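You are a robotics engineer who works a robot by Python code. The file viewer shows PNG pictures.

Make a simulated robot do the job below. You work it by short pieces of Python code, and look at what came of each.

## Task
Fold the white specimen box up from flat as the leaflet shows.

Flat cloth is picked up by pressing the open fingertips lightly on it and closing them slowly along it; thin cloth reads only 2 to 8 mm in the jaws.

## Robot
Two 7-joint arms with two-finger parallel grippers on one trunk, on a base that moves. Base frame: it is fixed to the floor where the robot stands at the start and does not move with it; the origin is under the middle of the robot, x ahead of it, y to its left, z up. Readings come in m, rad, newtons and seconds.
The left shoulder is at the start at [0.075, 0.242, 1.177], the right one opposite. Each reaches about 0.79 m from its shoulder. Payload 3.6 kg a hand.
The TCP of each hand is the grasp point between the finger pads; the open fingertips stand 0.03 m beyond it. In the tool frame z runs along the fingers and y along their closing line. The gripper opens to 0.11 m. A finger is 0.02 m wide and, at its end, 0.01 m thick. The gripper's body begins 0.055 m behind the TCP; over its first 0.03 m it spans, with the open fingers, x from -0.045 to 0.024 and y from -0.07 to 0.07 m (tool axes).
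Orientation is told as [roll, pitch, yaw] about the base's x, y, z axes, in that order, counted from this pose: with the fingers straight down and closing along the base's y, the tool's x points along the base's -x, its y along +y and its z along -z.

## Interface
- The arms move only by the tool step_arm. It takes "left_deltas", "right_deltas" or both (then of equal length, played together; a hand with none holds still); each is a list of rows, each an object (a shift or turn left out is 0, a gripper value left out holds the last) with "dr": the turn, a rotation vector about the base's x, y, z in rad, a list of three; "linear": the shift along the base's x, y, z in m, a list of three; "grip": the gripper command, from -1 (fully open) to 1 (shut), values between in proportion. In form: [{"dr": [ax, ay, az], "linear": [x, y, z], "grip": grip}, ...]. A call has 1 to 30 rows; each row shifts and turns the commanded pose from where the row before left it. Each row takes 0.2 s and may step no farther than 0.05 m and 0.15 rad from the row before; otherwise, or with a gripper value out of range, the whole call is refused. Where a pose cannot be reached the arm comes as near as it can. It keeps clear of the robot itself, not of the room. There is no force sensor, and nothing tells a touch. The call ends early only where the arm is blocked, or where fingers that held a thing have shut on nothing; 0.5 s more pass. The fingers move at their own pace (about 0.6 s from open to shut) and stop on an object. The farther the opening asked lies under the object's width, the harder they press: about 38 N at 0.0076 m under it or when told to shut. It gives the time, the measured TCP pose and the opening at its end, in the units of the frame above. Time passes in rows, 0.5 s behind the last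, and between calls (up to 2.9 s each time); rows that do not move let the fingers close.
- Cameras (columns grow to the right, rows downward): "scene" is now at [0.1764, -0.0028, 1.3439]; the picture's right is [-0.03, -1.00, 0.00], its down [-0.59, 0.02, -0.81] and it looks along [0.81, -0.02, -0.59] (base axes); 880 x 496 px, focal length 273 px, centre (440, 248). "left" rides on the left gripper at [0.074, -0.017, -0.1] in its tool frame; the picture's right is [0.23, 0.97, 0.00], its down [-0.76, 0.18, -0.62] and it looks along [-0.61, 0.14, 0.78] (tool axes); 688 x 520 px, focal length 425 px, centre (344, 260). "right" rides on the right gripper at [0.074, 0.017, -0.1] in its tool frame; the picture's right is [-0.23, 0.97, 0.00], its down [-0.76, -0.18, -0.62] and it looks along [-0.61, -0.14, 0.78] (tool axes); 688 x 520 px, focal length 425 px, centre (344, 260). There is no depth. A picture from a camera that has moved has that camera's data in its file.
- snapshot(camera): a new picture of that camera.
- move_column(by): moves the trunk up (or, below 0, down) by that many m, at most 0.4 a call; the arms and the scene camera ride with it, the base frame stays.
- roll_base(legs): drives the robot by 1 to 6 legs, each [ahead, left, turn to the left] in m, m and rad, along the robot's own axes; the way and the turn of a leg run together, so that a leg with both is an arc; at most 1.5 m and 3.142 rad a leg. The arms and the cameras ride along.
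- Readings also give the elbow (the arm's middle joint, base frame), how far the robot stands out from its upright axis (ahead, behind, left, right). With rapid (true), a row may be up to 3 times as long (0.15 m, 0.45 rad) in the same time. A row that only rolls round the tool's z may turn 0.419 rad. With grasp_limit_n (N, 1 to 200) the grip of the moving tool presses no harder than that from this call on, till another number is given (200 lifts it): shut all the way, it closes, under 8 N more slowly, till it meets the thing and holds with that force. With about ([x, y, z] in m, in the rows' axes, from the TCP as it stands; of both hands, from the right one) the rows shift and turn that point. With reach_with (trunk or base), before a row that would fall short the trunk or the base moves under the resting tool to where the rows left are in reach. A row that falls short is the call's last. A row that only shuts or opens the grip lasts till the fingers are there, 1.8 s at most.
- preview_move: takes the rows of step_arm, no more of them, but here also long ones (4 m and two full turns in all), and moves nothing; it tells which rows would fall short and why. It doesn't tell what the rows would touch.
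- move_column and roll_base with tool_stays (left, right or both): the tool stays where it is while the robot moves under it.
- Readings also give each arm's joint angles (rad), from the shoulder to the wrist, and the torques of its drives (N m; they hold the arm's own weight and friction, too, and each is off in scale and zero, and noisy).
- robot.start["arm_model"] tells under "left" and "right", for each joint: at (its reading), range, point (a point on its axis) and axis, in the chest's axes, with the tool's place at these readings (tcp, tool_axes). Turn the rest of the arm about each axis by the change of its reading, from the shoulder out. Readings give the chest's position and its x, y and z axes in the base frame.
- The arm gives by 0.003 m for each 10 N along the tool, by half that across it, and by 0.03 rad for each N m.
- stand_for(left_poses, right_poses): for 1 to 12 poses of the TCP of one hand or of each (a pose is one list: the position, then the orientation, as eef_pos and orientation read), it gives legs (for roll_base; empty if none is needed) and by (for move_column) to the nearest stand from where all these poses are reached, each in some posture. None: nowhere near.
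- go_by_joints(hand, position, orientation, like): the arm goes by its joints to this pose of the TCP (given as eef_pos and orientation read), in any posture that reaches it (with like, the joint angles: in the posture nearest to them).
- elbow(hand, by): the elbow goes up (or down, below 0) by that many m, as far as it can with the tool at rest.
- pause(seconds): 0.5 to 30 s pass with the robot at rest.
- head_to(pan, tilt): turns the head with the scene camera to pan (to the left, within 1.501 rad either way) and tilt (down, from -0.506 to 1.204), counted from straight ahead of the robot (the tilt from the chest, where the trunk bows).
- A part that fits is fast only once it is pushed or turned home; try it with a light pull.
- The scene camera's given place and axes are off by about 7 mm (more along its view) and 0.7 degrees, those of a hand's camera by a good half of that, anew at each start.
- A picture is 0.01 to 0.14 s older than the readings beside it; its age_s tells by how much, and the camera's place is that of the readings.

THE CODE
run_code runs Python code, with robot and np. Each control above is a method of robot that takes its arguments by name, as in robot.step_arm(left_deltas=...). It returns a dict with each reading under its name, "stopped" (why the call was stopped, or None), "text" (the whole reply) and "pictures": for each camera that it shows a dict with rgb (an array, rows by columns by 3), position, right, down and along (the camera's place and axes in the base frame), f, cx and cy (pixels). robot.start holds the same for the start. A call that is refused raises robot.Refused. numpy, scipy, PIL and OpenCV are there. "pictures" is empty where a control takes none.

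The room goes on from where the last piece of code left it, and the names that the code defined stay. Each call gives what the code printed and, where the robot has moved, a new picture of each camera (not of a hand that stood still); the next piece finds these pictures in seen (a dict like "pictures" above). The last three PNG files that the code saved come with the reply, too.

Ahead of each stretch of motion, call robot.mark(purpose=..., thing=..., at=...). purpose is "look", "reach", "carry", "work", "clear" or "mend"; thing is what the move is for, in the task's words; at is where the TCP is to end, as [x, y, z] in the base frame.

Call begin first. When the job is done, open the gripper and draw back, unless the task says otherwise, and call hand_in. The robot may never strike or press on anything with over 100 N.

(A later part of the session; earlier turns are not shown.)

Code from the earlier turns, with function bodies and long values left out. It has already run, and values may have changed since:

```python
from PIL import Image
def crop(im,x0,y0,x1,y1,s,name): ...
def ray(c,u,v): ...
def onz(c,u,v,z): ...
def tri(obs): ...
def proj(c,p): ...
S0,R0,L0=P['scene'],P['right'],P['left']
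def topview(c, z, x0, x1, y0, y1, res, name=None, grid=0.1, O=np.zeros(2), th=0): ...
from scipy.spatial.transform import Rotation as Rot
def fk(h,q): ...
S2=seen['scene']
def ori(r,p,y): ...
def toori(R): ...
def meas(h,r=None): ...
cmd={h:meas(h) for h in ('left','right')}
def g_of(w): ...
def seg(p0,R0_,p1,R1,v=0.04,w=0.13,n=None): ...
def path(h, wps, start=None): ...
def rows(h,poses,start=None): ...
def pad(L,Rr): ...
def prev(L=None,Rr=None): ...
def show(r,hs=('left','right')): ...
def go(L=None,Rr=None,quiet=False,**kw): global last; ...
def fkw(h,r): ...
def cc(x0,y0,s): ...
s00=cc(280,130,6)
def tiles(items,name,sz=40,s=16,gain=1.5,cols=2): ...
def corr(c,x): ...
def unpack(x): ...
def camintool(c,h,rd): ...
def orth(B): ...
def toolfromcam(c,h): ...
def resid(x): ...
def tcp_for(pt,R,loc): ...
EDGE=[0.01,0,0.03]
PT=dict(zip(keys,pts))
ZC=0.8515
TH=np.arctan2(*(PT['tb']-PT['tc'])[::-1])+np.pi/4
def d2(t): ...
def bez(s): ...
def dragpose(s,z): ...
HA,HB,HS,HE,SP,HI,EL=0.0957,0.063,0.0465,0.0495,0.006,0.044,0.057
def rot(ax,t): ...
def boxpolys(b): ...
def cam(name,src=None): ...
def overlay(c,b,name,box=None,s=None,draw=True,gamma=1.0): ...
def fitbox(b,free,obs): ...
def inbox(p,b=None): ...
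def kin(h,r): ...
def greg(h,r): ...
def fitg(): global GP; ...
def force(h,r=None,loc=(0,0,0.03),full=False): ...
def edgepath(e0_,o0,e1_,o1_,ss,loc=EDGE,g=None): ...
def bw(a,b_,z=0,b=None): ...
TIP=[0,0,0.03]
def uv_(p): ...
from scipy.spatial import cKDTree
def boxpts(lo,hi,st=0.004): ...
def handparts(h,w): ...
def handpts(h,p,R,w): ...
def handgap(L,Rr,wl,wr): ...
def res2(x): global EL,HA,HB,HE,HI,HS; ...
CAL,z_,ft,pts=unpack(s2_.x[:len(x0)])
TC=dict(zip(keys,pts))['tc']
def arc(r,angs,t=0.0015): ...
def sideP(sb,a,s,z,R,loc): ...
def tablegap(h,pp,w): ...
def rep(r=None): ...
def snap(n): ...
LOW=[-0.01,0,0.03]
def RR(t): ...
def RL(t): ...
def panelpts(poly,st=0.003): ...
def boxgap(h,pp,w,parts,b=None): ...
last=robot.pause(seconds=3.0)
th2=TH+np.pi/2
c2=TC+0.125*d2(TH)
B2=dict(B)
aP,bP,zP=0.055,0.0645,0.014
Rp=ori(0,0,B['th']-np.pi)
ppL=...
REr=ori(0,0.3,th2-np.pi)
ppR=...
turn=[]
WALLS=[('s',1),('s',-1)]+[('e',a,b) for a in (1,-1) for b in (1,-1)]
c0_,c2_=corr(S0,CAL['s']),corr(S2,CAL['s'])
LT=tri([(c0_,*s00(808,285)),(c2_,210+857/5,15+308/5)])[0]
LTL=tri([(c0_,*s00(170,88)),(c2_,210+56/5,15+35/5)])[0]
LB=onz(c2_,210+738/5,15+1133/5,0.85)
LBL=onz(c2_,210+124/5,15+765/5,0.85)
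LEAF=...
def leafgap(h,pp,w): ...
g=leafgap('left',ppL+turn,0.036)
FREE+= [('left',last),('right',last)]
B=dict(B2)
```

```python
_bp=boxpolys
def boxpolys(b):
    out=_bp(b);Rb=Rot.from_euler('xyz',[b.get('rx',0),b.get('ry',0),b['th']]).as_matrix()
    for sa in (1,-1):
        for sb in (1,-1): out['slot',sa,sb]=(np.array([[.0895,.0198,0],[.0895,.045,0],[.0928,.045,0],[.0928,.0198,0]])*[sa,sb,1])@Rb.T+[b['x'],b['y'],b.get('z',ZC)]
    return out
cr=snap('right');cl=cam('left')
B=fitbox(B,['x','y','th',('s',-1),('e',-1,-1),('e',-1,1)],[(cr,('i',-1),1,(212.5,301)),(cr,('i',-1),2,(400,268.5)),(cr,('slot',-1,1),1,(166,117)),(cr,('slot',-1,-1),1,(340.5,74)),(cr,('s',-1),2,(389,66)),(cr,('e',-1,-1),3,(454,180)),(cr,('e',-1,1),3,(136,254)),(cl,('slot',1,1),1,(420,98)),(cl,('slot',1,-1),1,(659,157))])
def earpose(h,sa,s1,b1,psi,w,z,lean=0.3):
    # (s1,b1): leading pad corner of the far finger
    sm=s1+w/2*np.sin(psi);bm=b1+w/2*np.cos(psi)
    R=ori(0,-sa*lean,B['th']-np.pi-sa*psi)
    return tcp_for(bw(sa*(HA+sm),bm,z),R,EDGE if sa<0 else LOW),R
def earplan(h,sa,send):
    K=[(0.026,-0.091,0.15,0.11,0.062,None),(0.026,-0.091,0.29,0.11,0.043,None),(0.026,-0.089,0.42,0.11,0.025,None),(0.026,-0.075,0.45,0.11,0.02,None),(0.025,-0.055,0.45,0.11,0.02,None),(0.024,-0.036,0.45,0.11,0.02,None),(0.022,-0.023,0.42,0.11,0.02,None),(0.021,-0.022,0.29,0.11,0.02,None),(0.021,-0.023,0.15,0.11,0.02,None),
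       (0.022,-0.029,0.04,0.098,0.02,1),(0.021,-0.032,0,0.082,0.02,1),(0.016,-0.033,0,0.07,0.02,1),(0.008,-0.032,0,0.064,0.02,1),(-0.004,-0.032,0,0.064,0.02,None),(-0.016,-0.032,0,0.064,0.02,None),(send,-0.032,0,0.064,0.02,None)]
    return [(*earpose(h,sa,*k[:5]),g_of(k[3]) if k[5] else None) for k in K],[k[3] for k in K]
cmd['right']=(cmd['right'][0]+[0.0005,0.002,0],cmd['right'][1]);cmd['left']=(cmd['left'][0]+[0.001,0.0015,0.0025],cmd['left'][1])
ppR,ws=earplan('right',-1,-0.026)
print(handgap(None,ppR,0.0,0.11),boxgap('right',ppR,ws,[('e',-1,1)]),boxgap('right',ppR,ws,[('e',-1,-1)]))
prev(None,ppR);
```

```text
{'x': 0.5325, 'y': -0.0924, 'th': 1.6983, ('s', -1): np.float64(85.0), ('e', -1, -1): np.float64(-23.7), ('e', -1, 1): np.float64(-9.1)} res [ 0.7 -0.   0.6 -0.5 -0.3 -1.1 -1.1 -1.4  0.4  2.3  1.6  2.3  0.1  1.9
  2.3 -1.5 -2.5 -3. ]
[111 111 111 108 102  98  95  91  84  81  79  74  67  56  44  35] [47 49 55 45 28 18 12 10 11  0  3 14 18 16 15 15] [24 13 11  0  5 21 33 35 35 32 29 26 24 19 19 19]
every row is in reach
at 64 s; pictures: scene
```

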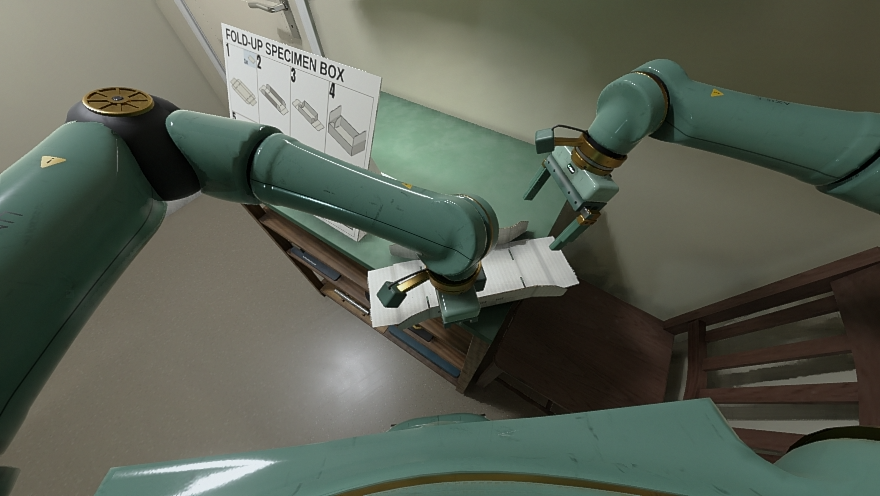

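```python
ppR=[(*earpose('right',-1,0.03,-0.095,0.08,0.11,0.07),None)]+ppR
robot.mark(purpose="work",thing="ears at the right end of the white specimen box",at=ppR[-1][0].tolist())
r=go(None,ppR[:14]);rep()
```

```text
t 67.4 stopped None
right [ 0.5483 -0.2133  0.8973] [-0.007, 0.293, -1.446] open 0.064 err mm [ 0.4 -1.1  0.1] rot [-0.008  0.006 -0.001]
   q [1.449, 1.049, -1.567, 2.087, -2.028, 1.426, -1.094] tq [11.17, 1.44, 6.64, 1.16, 0.11, -0.31, -0.01] elb [0.3926, -0.5032, 1.1243]
left fk-cmd [-0.7  0.3  0.4] F [ 1.3  1.2 -0.1] edge in box [69.4 62.3 16.9]
right fk-cmd [ 0.7 -0.6  1.1] F [ 0.6 -1.2 -2.7] edge in box [-103.2   -0.6   21. ]
at 67 s; pictures: scene, right
```

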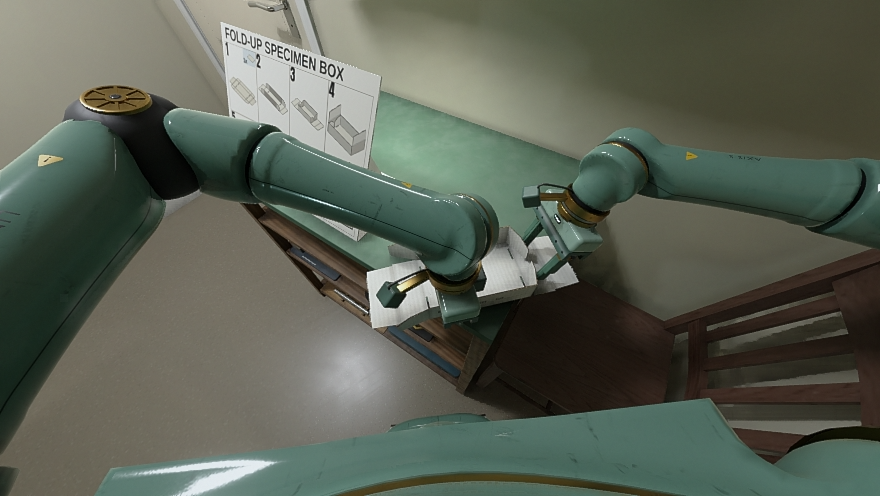

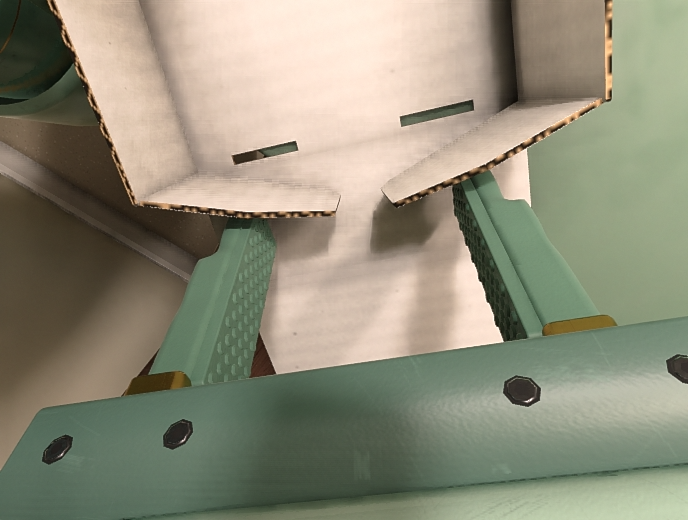

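```python
r=go(None,ppR[14:]);rep()
B.update({('e',-1,1):np.radians(138),('e',-1,-1):np.radians(138)})
overlay(snap('right'),B,'a.png')
```

```text
t 68.4 stopped None
right [ 0.5431 -0.1803  0.8969] [-0.006, 0.294, -1.446] open 0.064 err mm [-0.5 -1.9 -0.3] rot [-0.007  0.005 -0.001]
   q [1.442, 0.965, -1.566, 2.112, -2.079, 1.436, -0.983] tq [11.17, 0.18, 6.37, 0.46, 0.13, -0.25, 0.0] elb [0.4126, -0.4861, 1.1189]
left fk-cmd [-1.3  0.4  0. ] F [ 1.5  0.4 -1.6] edge in box [69.5 63.  16.5]
right fk-cmd [-1.3 -1.4  0.6] F [ 1.2 -0.9 -1.8] edge in box [-69.7   1.6  20.5]
a.png (0, 0, 688, 400) 2
at 69 s; pictures: scene, right, a.png
```

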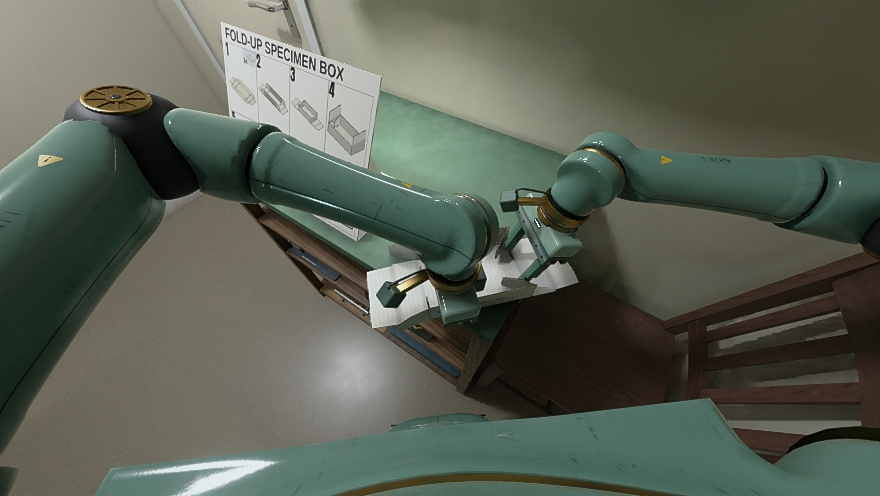

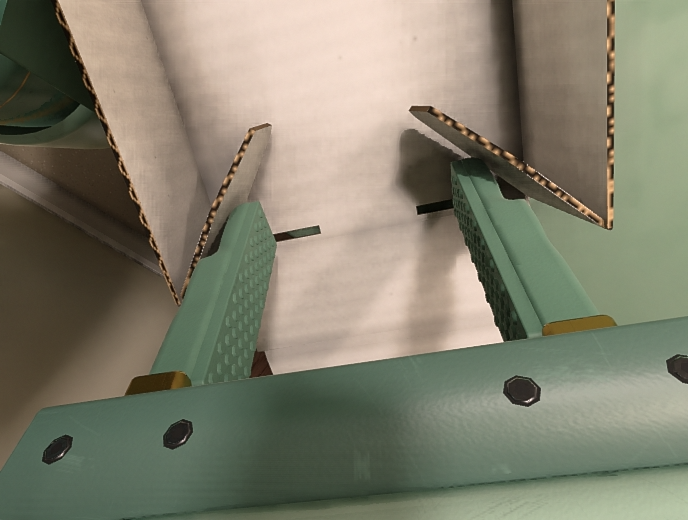

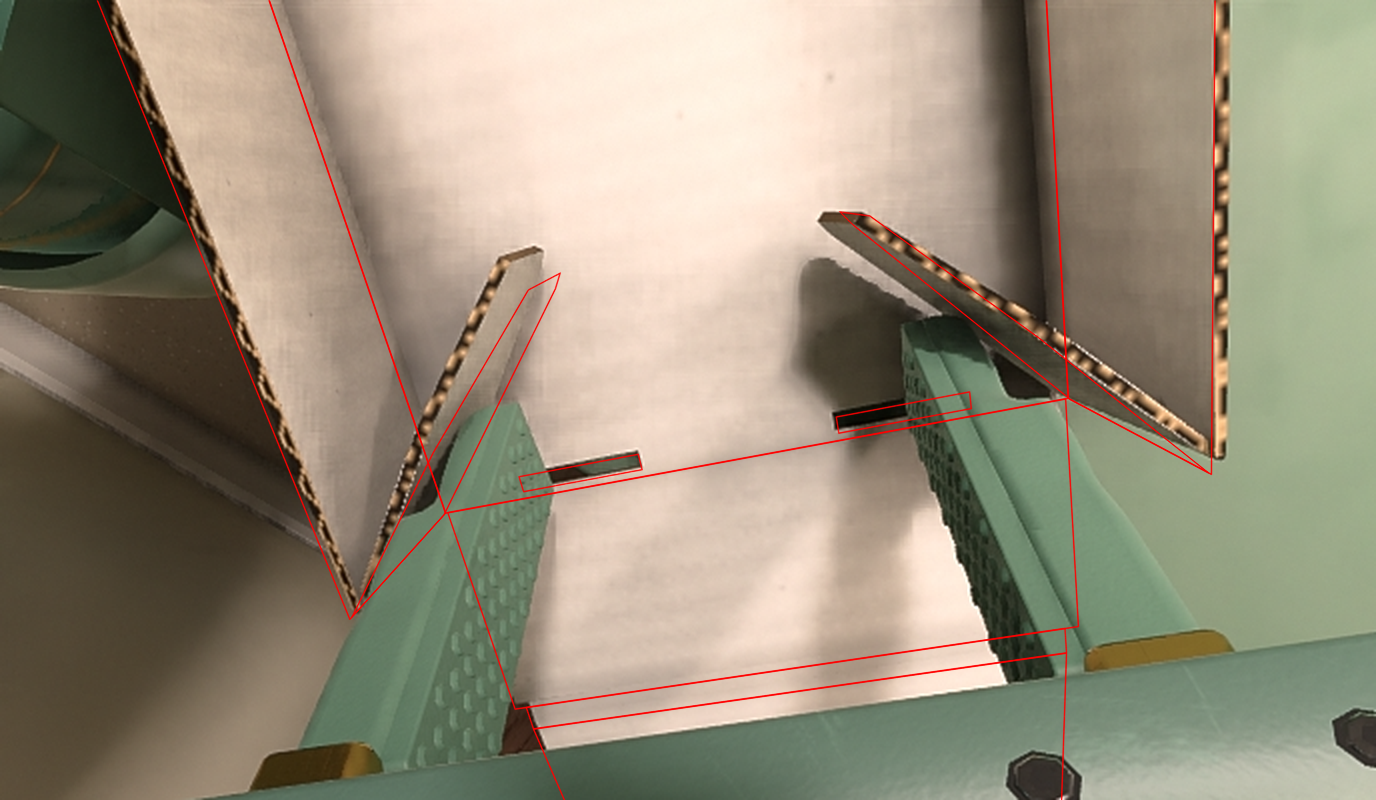

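```python
r=go(None,[(*earpose('right',-1,-0.0275,-0.0345,0,0.064,0.02),None)],quiet=True)
last=robot.pause(seconds=2.0)
cE=snap('right');overlay(cE,B,'b.png')
pp=[(*earpose('right',-1,s,-0.033,0,0.064,z),None) for s,z in [(-0.017,0.025),(-0.006,0.033),(0.0,0.044),(-0.004,0.057)]]
robot.mark(purpose="clear",thing="ears at the right end of the white specimen box",at=pp[-1][0].tolist())
r=go(None,pp);rep()
B.update({('e',-1,1):np.radians(82),('e',-1,-1):np.radians(82)})
overlay(snap('right'),B,'a.png')
```

```text
b.png (0, 0, 688, 400) 2
t 72.2 stopped None
right [ 0.5474 -0.2012  0.9345] [-0.007, 0.295, -1.448] open 0.064 err mm [ 0.  -1.1  0.3] rot [-0.006  0.006 -0.003]
   q [1.515, 1.037, -1.525, 2.129, -2.0, 1.513, -1.068] tq [12.08, 0.6, 6.61, 0.34, 0.06, -0.06, 0.03] elb [0.398, -0.4987, 1.1398]
left fk-cmd [-1.3  0.5  0. ] F [ 2.  -0.9 -1.4] edge in box [69.6 63.  16.5]
right fk-cmd [-0.6 -1.5  0.8] F [ 1.2  0.6 -3.7] edge in box [-91.9  -0.2  57.7]
a.png (0, 0, 688, 400) 2
at 72 s; pictures: scene, right, b.png, a.png
```

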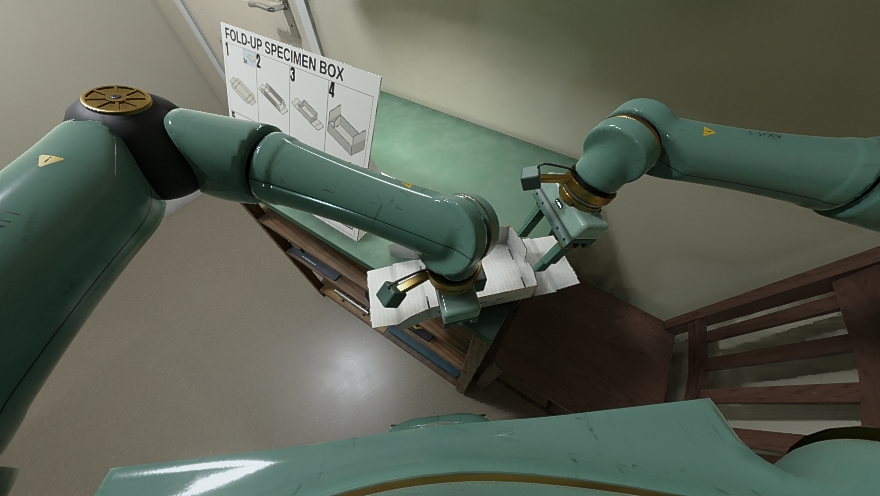

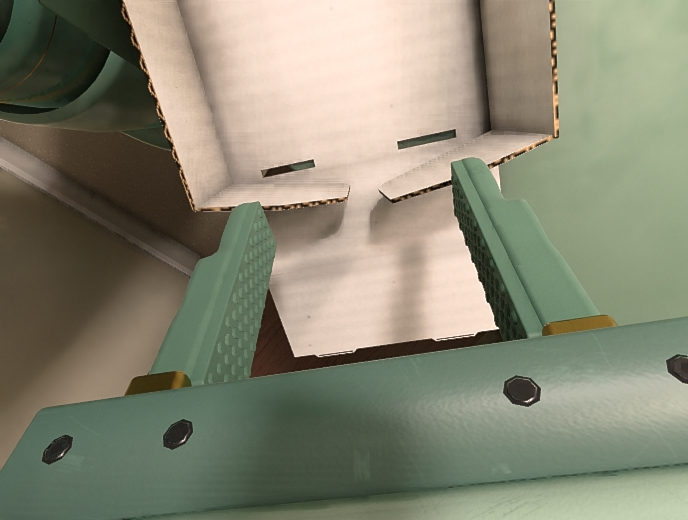

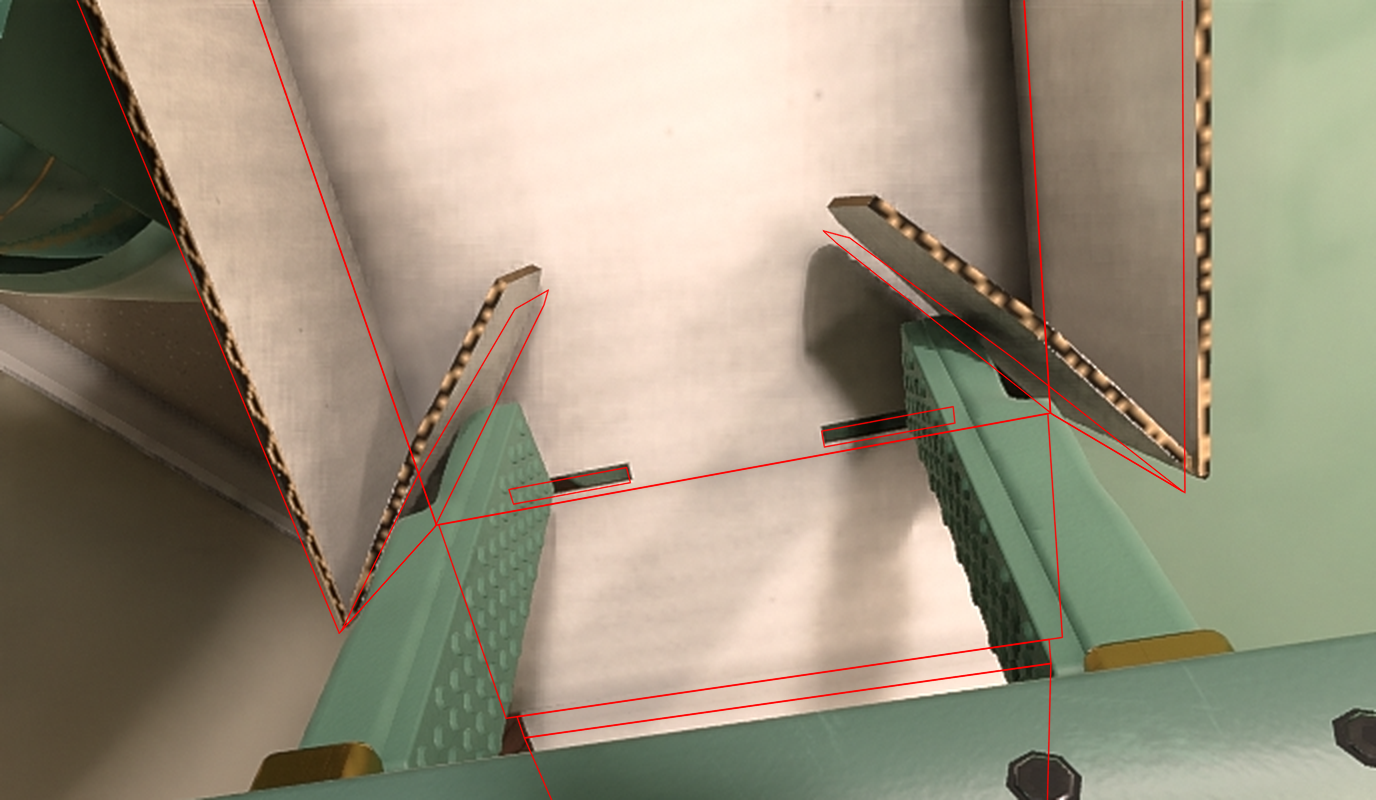

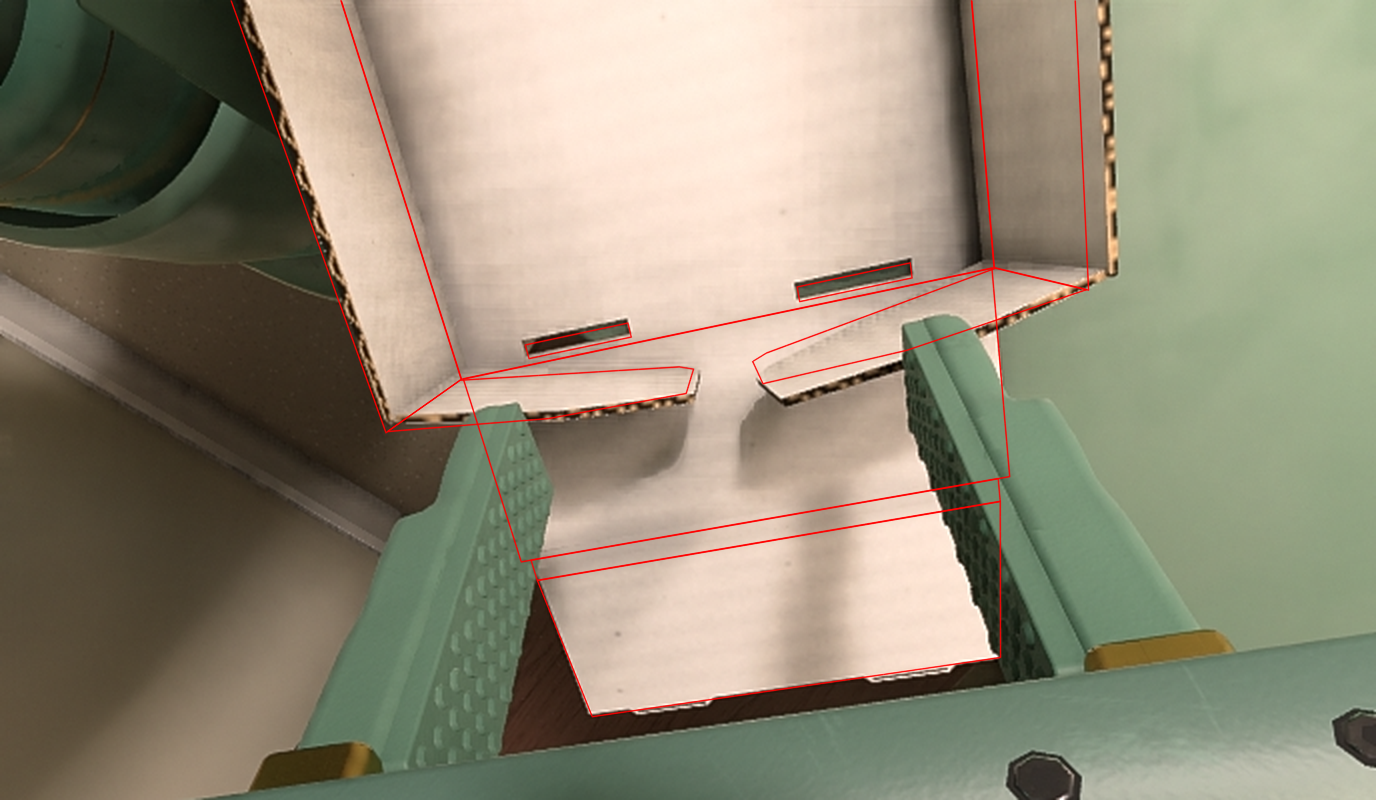

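```python
B.update({('e',-1,1):np.radians(80),('e',-1,-1):np.radians(78),('s',-1):np.radians(83)});B['y']+=0.0007
def Rhold(sa,t): return ori(0,-sa*t,B['th']-np.pi)
Rh=Rhold(-1,0.55)
ppR=path('right',[(tcp_for(bw(-0.055,0,0.058),Rhold(-1,0.5),LOW),Rhold(-1,0.5),dict(n=3)),(tcp_for(bw(-0.028,0,0.01),Rh,LOW),Rh,dict(n=3)),(tcp_for(bw(-0.026,0,-0.005),Rh,LOW),Rh,dict(n=3))])
eL,ws=earplan('left',1,-0.0275)
p0,R0_=cmd['left']
ppL=[(p0,R0_,g_of(0.03))]+path('left',[(p0+[0,0.004,0.048],R0_,dict(n=3)),(*earpose('left',1,0.03,-0.094,0.08,0.11,0.068),dict(n=5,g=-1.0))])
B[('s',1)]=np.radians(86)
print(handgap(ppL+eL,ppR,0.11,0.064),boxgap('right',ppR,0.064,WALLS),boxgap('left',ppL,[0.03]*4+[0.11]*5,WALLS),boxgap('left',eL,ws,[('e',1,1)]),boxgap('left',eL,ws,[('e',1,-1)]),leafgap('left',ppL+eL,0.11))
if 'every row' in prev(ppL+eL,ppR)['text'] and leafgap('left',ppL+eL,0.11).min()>25:
    robot.mark(purpose="reach",thing="ears at the left end and floor of the white specimen box",at=ppL[-1][0].tolist())
    r=go(ppL,ppR,grasp_limit_n=200);rep()
    overlay(snap('left'),B,'a.png');overlay(snap('scene'),B,'b.png')
```

```text
[ 64  53  41  29  44  59  79  99 120 122 128 131 126 119 115 112 112 114
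 114 112 107 100  88  77  66] [11 26 27 24 19 17 14  9  4] [11 11 11 21 35 21 21 23 31] [50 52 57 47 30 19 12  8  9  0  6 17 21 19 18 18] [23 11  9  0  6 22 34 36 37 32 29 27 24 21 20 20] [190 191 192 194 168 143 118  93  68  70  64  53  63  81  98 111 117 120
 111 103 100 103 106 111 116]
every row is in reach
t 74.7 stopped None
left [0.5548 0.0569 0.9462] [0.001, -0.298, -1.522] open 0.1103 err mm [ 0.6 -2.4  1. ] rot [ 0.002 -0.001  0.002]
   q [1.63, 0.609, -1.627, 2.049, 1.888, -1.436, 0.326] tq [14.22, -1.64, 6.14, 0.7, 0.03, 0.14, 0.08] elb [0.4829, 0.3963, 1.1505]
right [ 0.5381 -0.1272  0.8834] [0.0, 0.551, -1.445] open 0.0639 err mm [ 1.3 -2.6  6.1] rot [ 0.001  0.    -0.002]
   q [1.267, 0.918, -1.47, 2.063, -1.941, 1.183, -0.974] tq [6.95, 2.16, 1.83, 0.61, -0.09, 0.59, -0.02] elb [0.4095, -0.4769, 1.0834]
left fk-cmd [-1.1 -2.5  0.6] F [ 1.6 -0.4 -1.9] edge in box [145.4 -39.3  62.7]
right fk-cmd [ 0.9 -1.6  6.2] F [ 3.4 -0.6  9.6] edge in box [-10.6  -0.7  11.6]
a.png (0, 0, 688, 400) 2
b.png (342, 201, 604, 355) 5
at 75 s; pictures: scene, right, left, a.png, b.png
```

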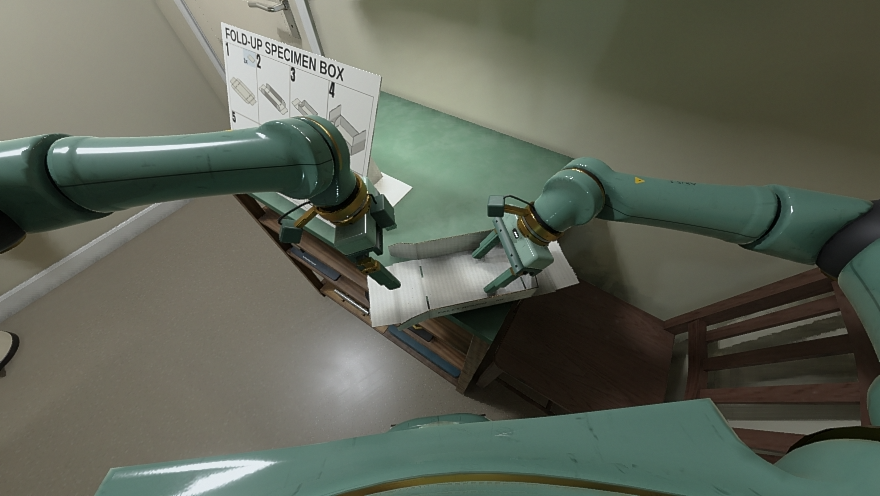

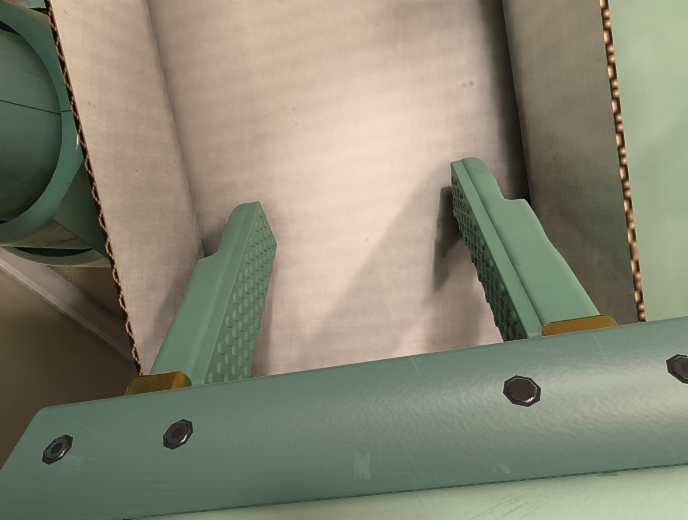

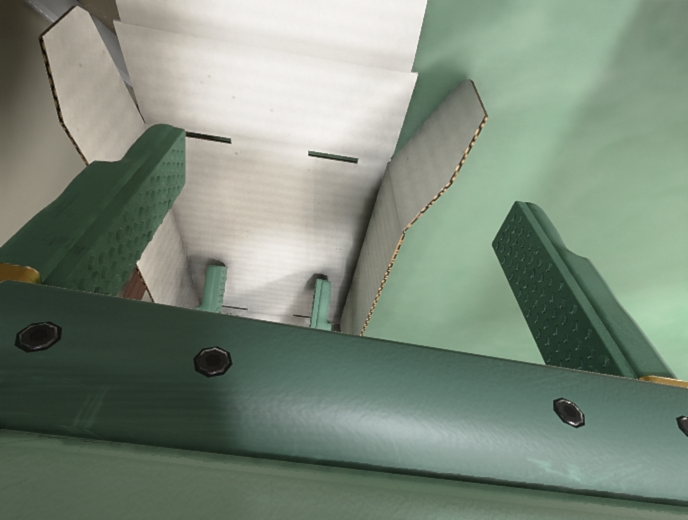

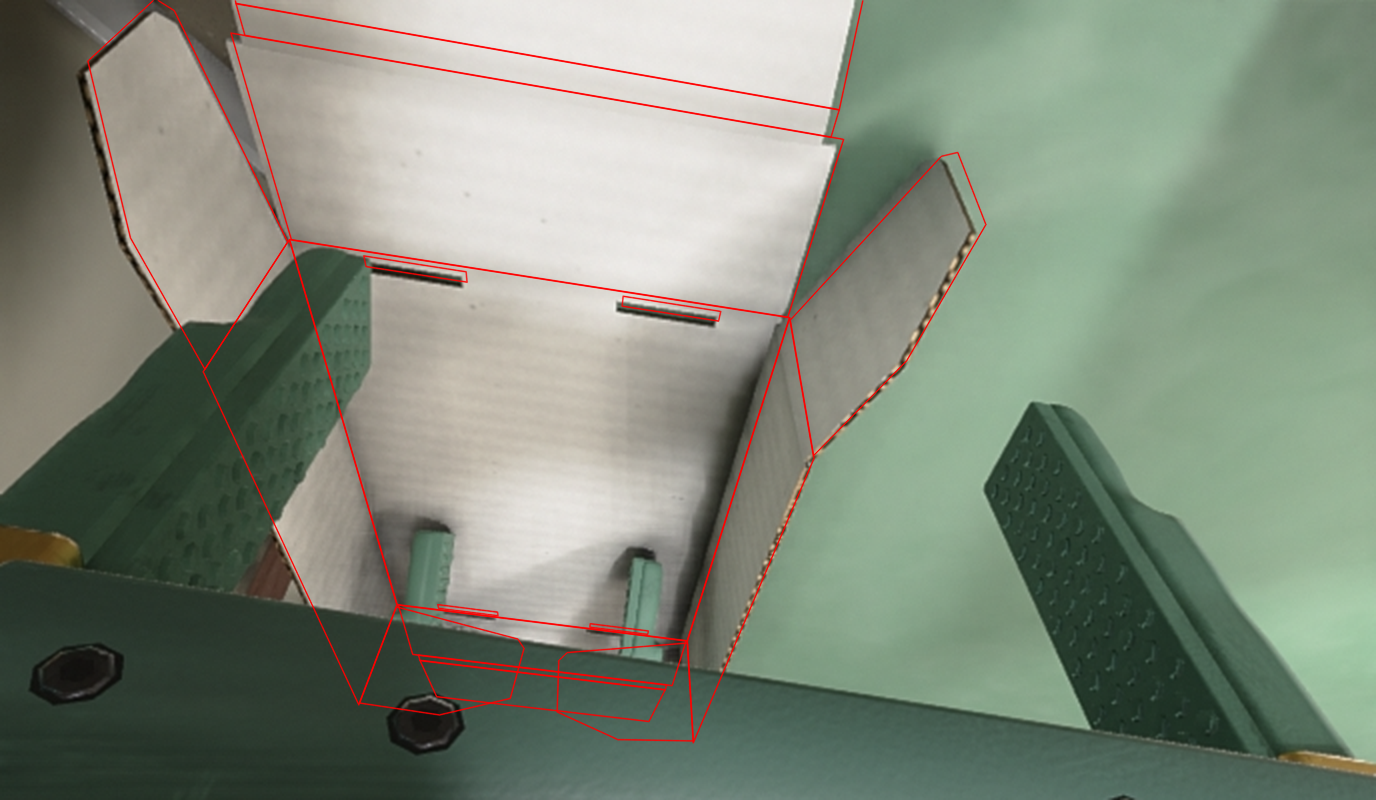

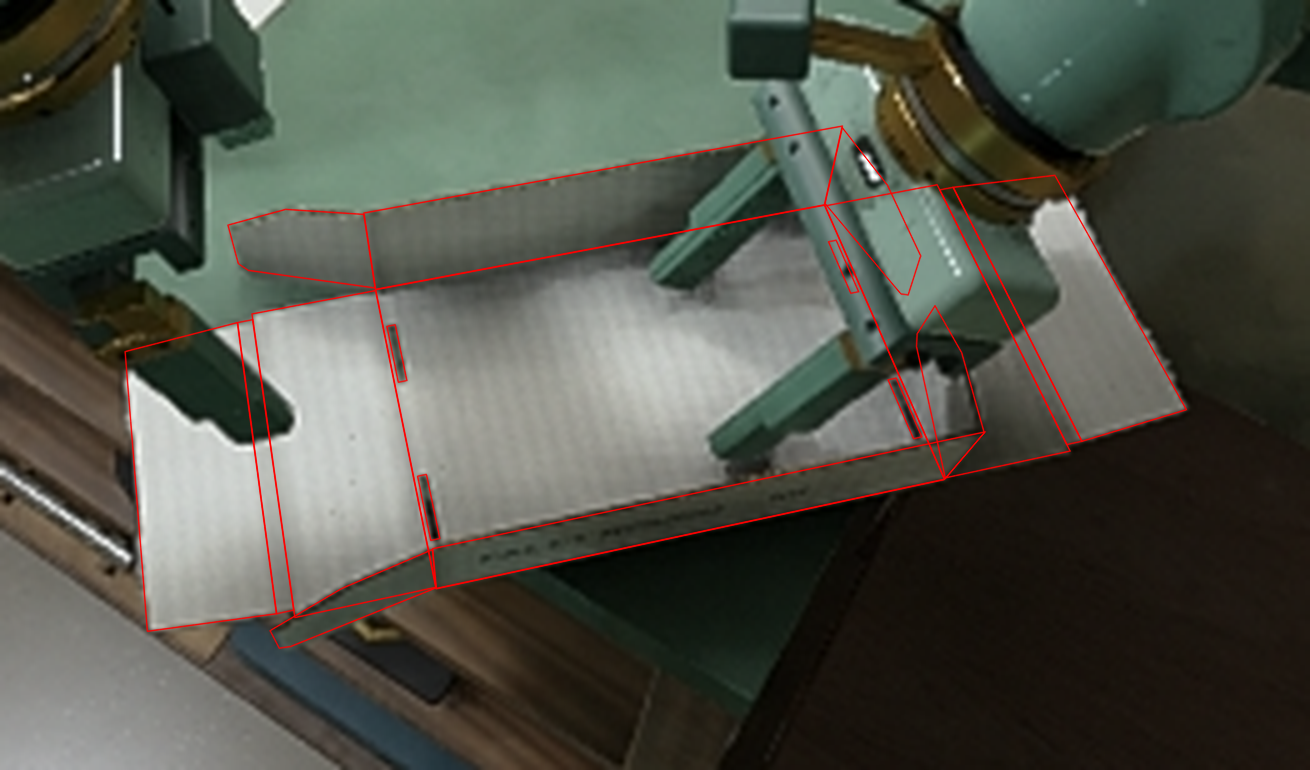

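```python
FREE.append(('left',last));fitg()
B['x']-=0.001
eL,ws=earplan('left',1,-0.0295)
robot.mark(purpose="work",thing="ears at the left end of the white specimen box",at=eL[-1][0].tolist())
r=go(eL,None);rep()
B.update({('e',1,1):np.radians(143),('e',1,-1):np.radians(143)})
overlay(snap('left'),B,'a.png');overlay(snap('scene'),B,'b.png')
```

```text
t 78.3 stopped None
left [ 0.5204 -0.0069  0.8953] [-0.006, -0.293, -1.439] open 0.0642 err mm [-0.6  2.3 -1.9] rot [0.006 0.007 0.003]
   q [1.511, 0.403, -1.679, 2.025, 1.66, -1.421, 0.618] tq [12.88, -1.43, 6.49, 1.63, -0.02, 0.39, 0.01] elb [0.5041, 0.33, 1.106]
left fk-cmd [-1.7  2.  -1. ] F [ 1.3  1.  -1.9] edge in box [86.4  1.6 13.1]
right fk-cmd [ 0.8 -1.   6.9] F [ 3.5 -0.6  9.5] edge in box [-10.1  -1.8  12.4]
a.png (0, 0, 688, 400) 2
b.png (342, 201, 604, 352) 5
at 78 s; pictures: scene, left, a.png, b.png
```

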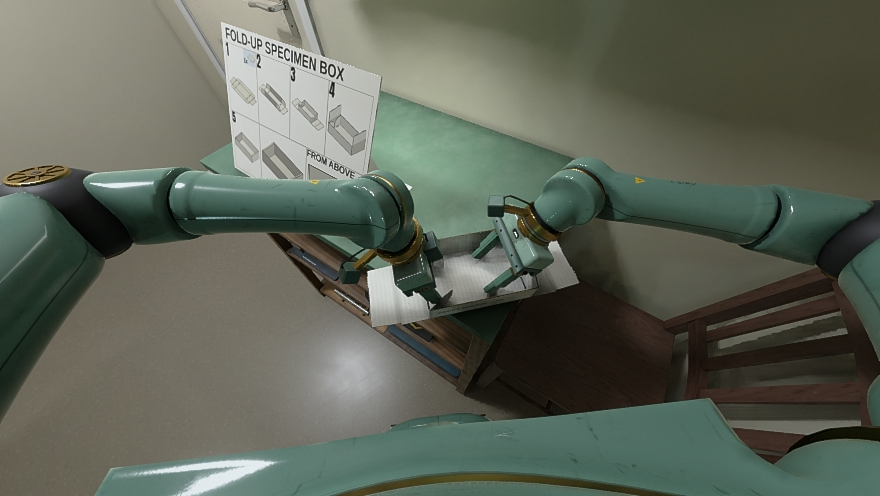

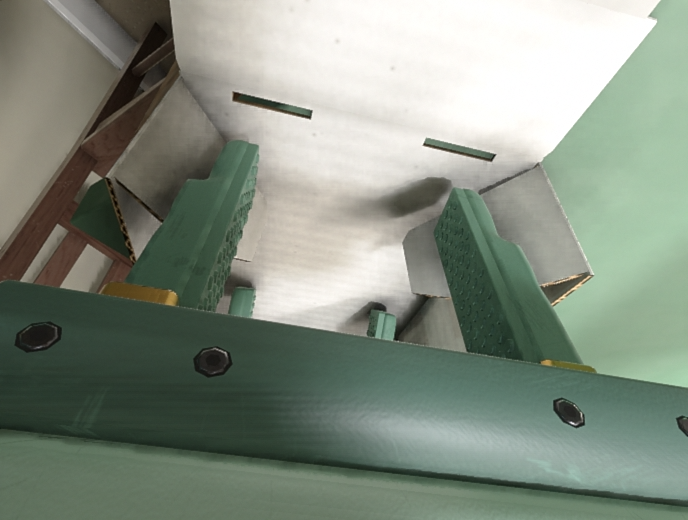

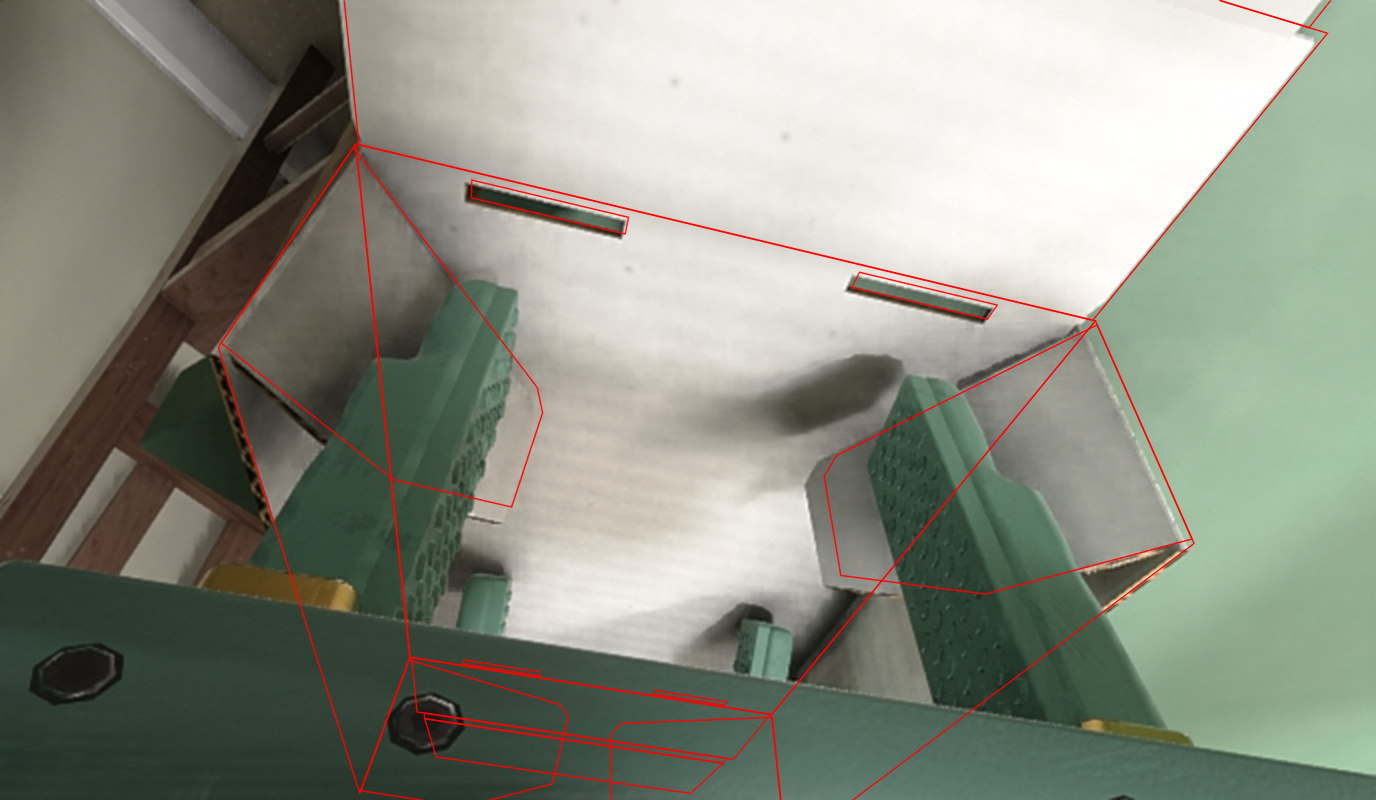

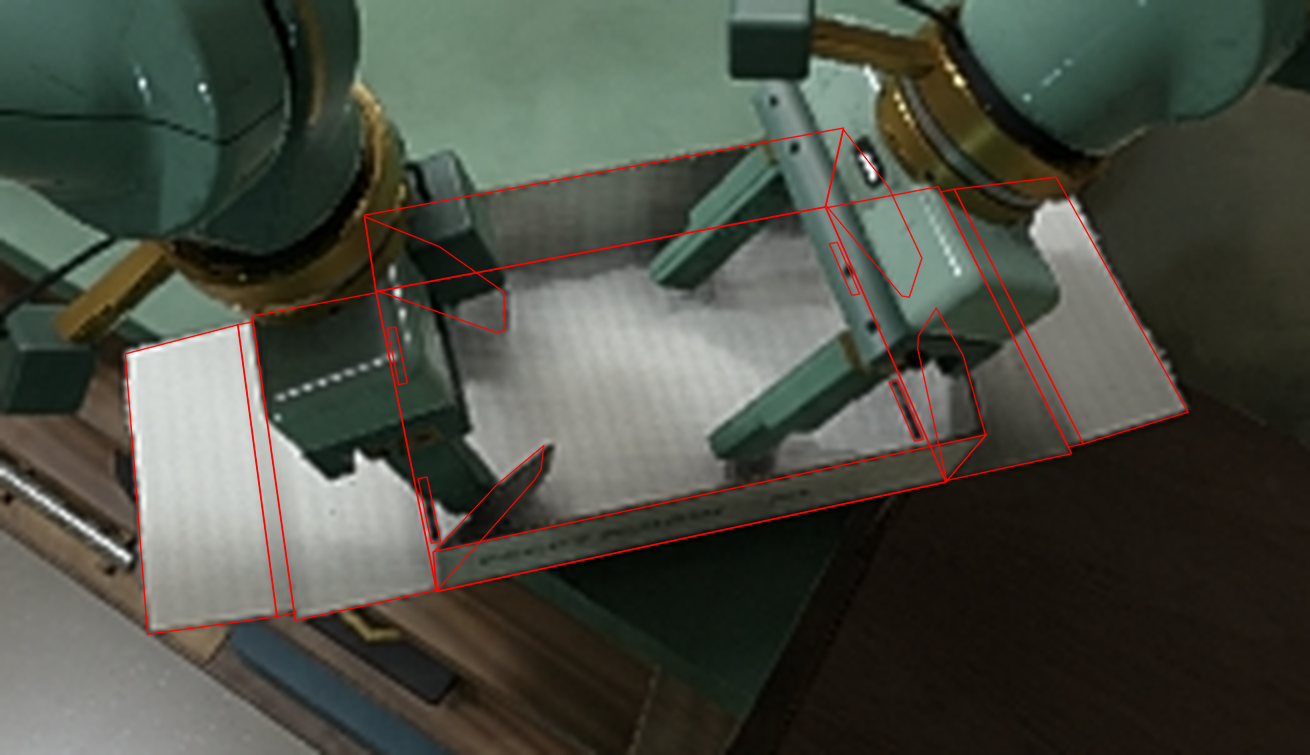

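```python
WR=0.036
def endpose(sa,s,z,tau,w=WR,b=0.0):
    # (s,z): pad corner of the inner finger; s outward from the ears' crease line
    R=ori(-sa*tau,0,B['th']-np.pi/2)
    return tcp_for(bw(sa*(HA+s),b,z),R,[0,-sa*w/2,0.03]),R
KA=[(0.127,0.022,0.87),(0.125,-0.006,0.87),(0.112,-0.024,0.87),(0.094,-0.028,0.87)]
KB=[(0.093,-0.016,0.87),(0.091,-0.002,0.87),(0.085,0.017,0.85),(0.073,0.038,0.8),(0.055,0.057,0.73),(0.033,0.069,0.66),(0.012,0.074,0.59),(-0.005,0.074,0.52)]
KC=[(-0.017,0.069,0.45),(-0.025,0.06,0.37),(-0.028,0.05,0.29),(-0.029,0.04,0.19),(-0.030,0.03,0.09),(-0.030,0.021,0.0)]
import PIL.ImageDraw as ID
im_=Image.new('RGB',(1300,1000),'white');dr=ID.Draw(im_);f=lambda s,z:(400+s*5000,700-z*5000)
dr.line([f(-0.08,0),f(0.1,0)],fill='black',width=5);dr.line([f(0.002,0),f(0.002,0.048),f(-0.003,0.048)],fill='black',width=5);dr.rectangle([f(-0.08,-0.002),f(0.045,-0.025)],outline='green')
dr.line([f(-0.003+0.044*np.cos(t),0.048+0.044*np.sin(t)) for t in np.linspace(1.57,4.7,30)],fill='gray');dr.line([f(0.0995*np.cos(t),0.0995*np.sin(t)) for t in np.linspace(0,1.57,30)],fill='gray')
for k in KA+KB+KC:
    p,R=endpose(1,*k)
    for sg,col in ((-1,'red'),(1,'blue')):
        q=inbox(np.array([[0,sg*WR/2,0.004],[0,sg*WR/2,0.03],[0,sg*(WR/2+0.01),0.03],[0,sg*(WR/2+0.01),0.004]])@R.T+p);dr.line([f(a-HA,z) for a,_,z in q],fill=col)
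im_.save('a.png')
out=[(*earpose('left',1,s,-0.032,0,0.064,z),None) for s,z in [(-0.019,0.025),(-0.006,0.033),(0.006,0.045),(0.018,0.058)]]
tr=path('left',[(*endpose(1,*KA[0]),dict(w=0.14,g=g_of(WR)))],start=out[-1][:2])+[(*endpose(1,*k),None) for k in KA[1:]]
up=[(*endpose(1,*k),None) for k in KB];over=[(*endpose(1,*k),None) for k in KC]
B.update({('e',1,1):np.radians(80),('e',1,-1):np.radians(80)})
print(len(tr),tablegap('left',tr+up+over,WR),boxgap('left',tr,0.05,WALLS+[('w',1),('i',1)]),leafgap('left',tr+up,WR),handgap(up+over,None,WR,0.064))
prev((out+tr)[::2]+up+over,None);prev(out+tr,None);
```

```text
15 [47 41 37 35 33 34 39 46 53 58 61 64 54 45 32 31 30 35 42 43 47 50 53 51
 45 39 33 28 23] [22 27 31 24 18 14 14 17 24 32 33 36 16  9  1] [123 119 109 101  97  97 100 106 114 121 126 127 124 113 104 107 112 117
 122 126 129 130 131] [192 189 184 175 163 139 115  92  74  59  50  42  32  20]
every row is in reach
every row is in reach
at 78 s; pictures: scene, a.png
```

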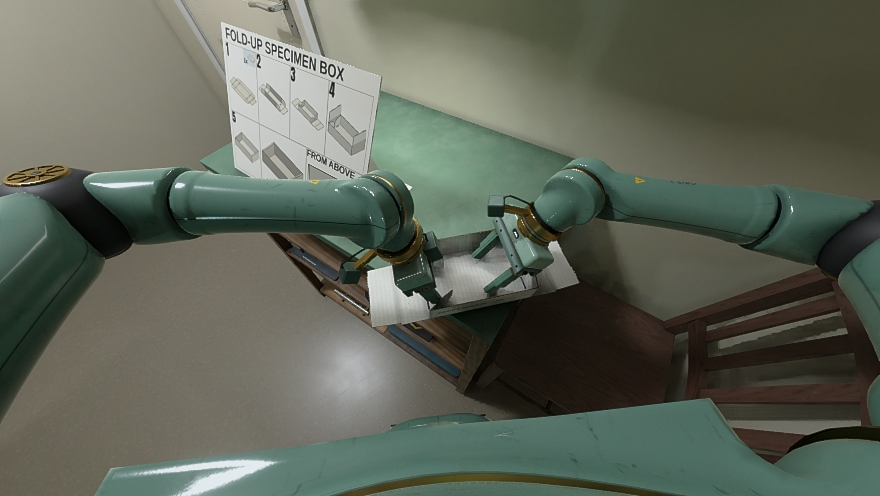

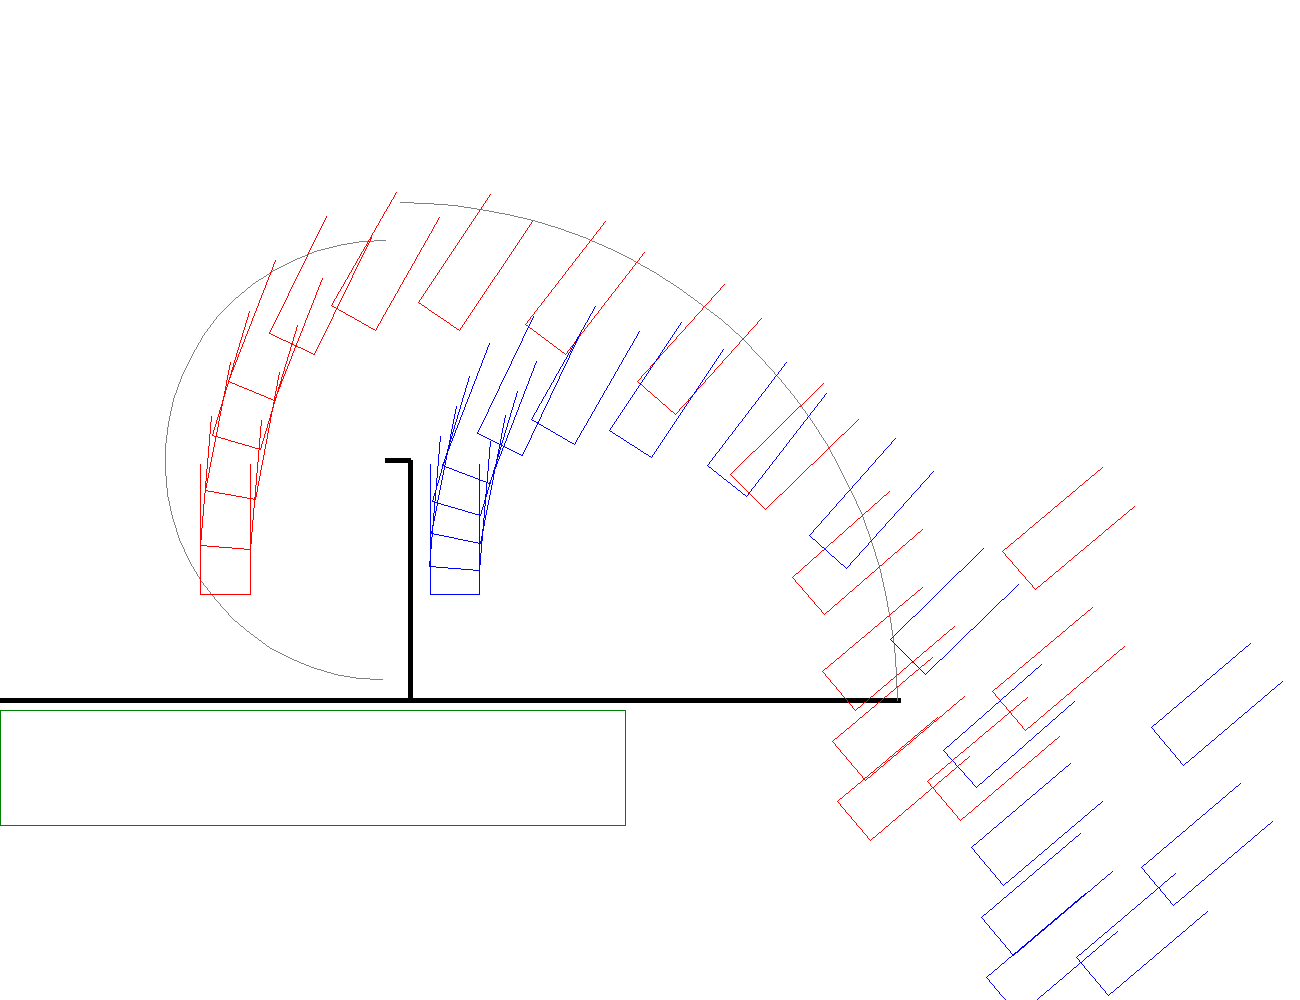

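```python
last=robot.pause(seconds=1.5)
robot.mark(purpose="reach",thing="left end wall of the white specimen box",at=tr[-1][0].tolist())
r=go(out+tr,None);rep()
overlay(snap('left'),B,'a.png');overlay(snap('scene'),B,'b.png')
```

```text
t 84.1 stopped None
left [0.5027 0.1276 0.8272] [-0.874, 0.003, 0.125] open 0.0357 err mm [-0.5 -1.7 -1.9] rot [-0.004  0.002 -0.003]
   q [1.031, 1.079, -1.578, 2.08, 1.707, -0.513, 0.911] tq [9.23, 3.16, 4.77, 3.5, 0.25, 0.52, 0.07] elb [0.347, 0.4959, 1.064]
left fk-cmd [-1.  -0.3 -2.4] F [0.2 1.2 0.7] edge in box [199.7  11.1 -44. ]
right fk-cmd [ 0.2 -1.1  6.3] F [ 3.4 -0.3  8.7] edge in box [-10.2  -1.1  11.8]
a.png (0, 0, 688, 400) 2
b.png (342, 201, 604, 352) 5
at 84 s; pictures: scene, left, a.png, b.png
```

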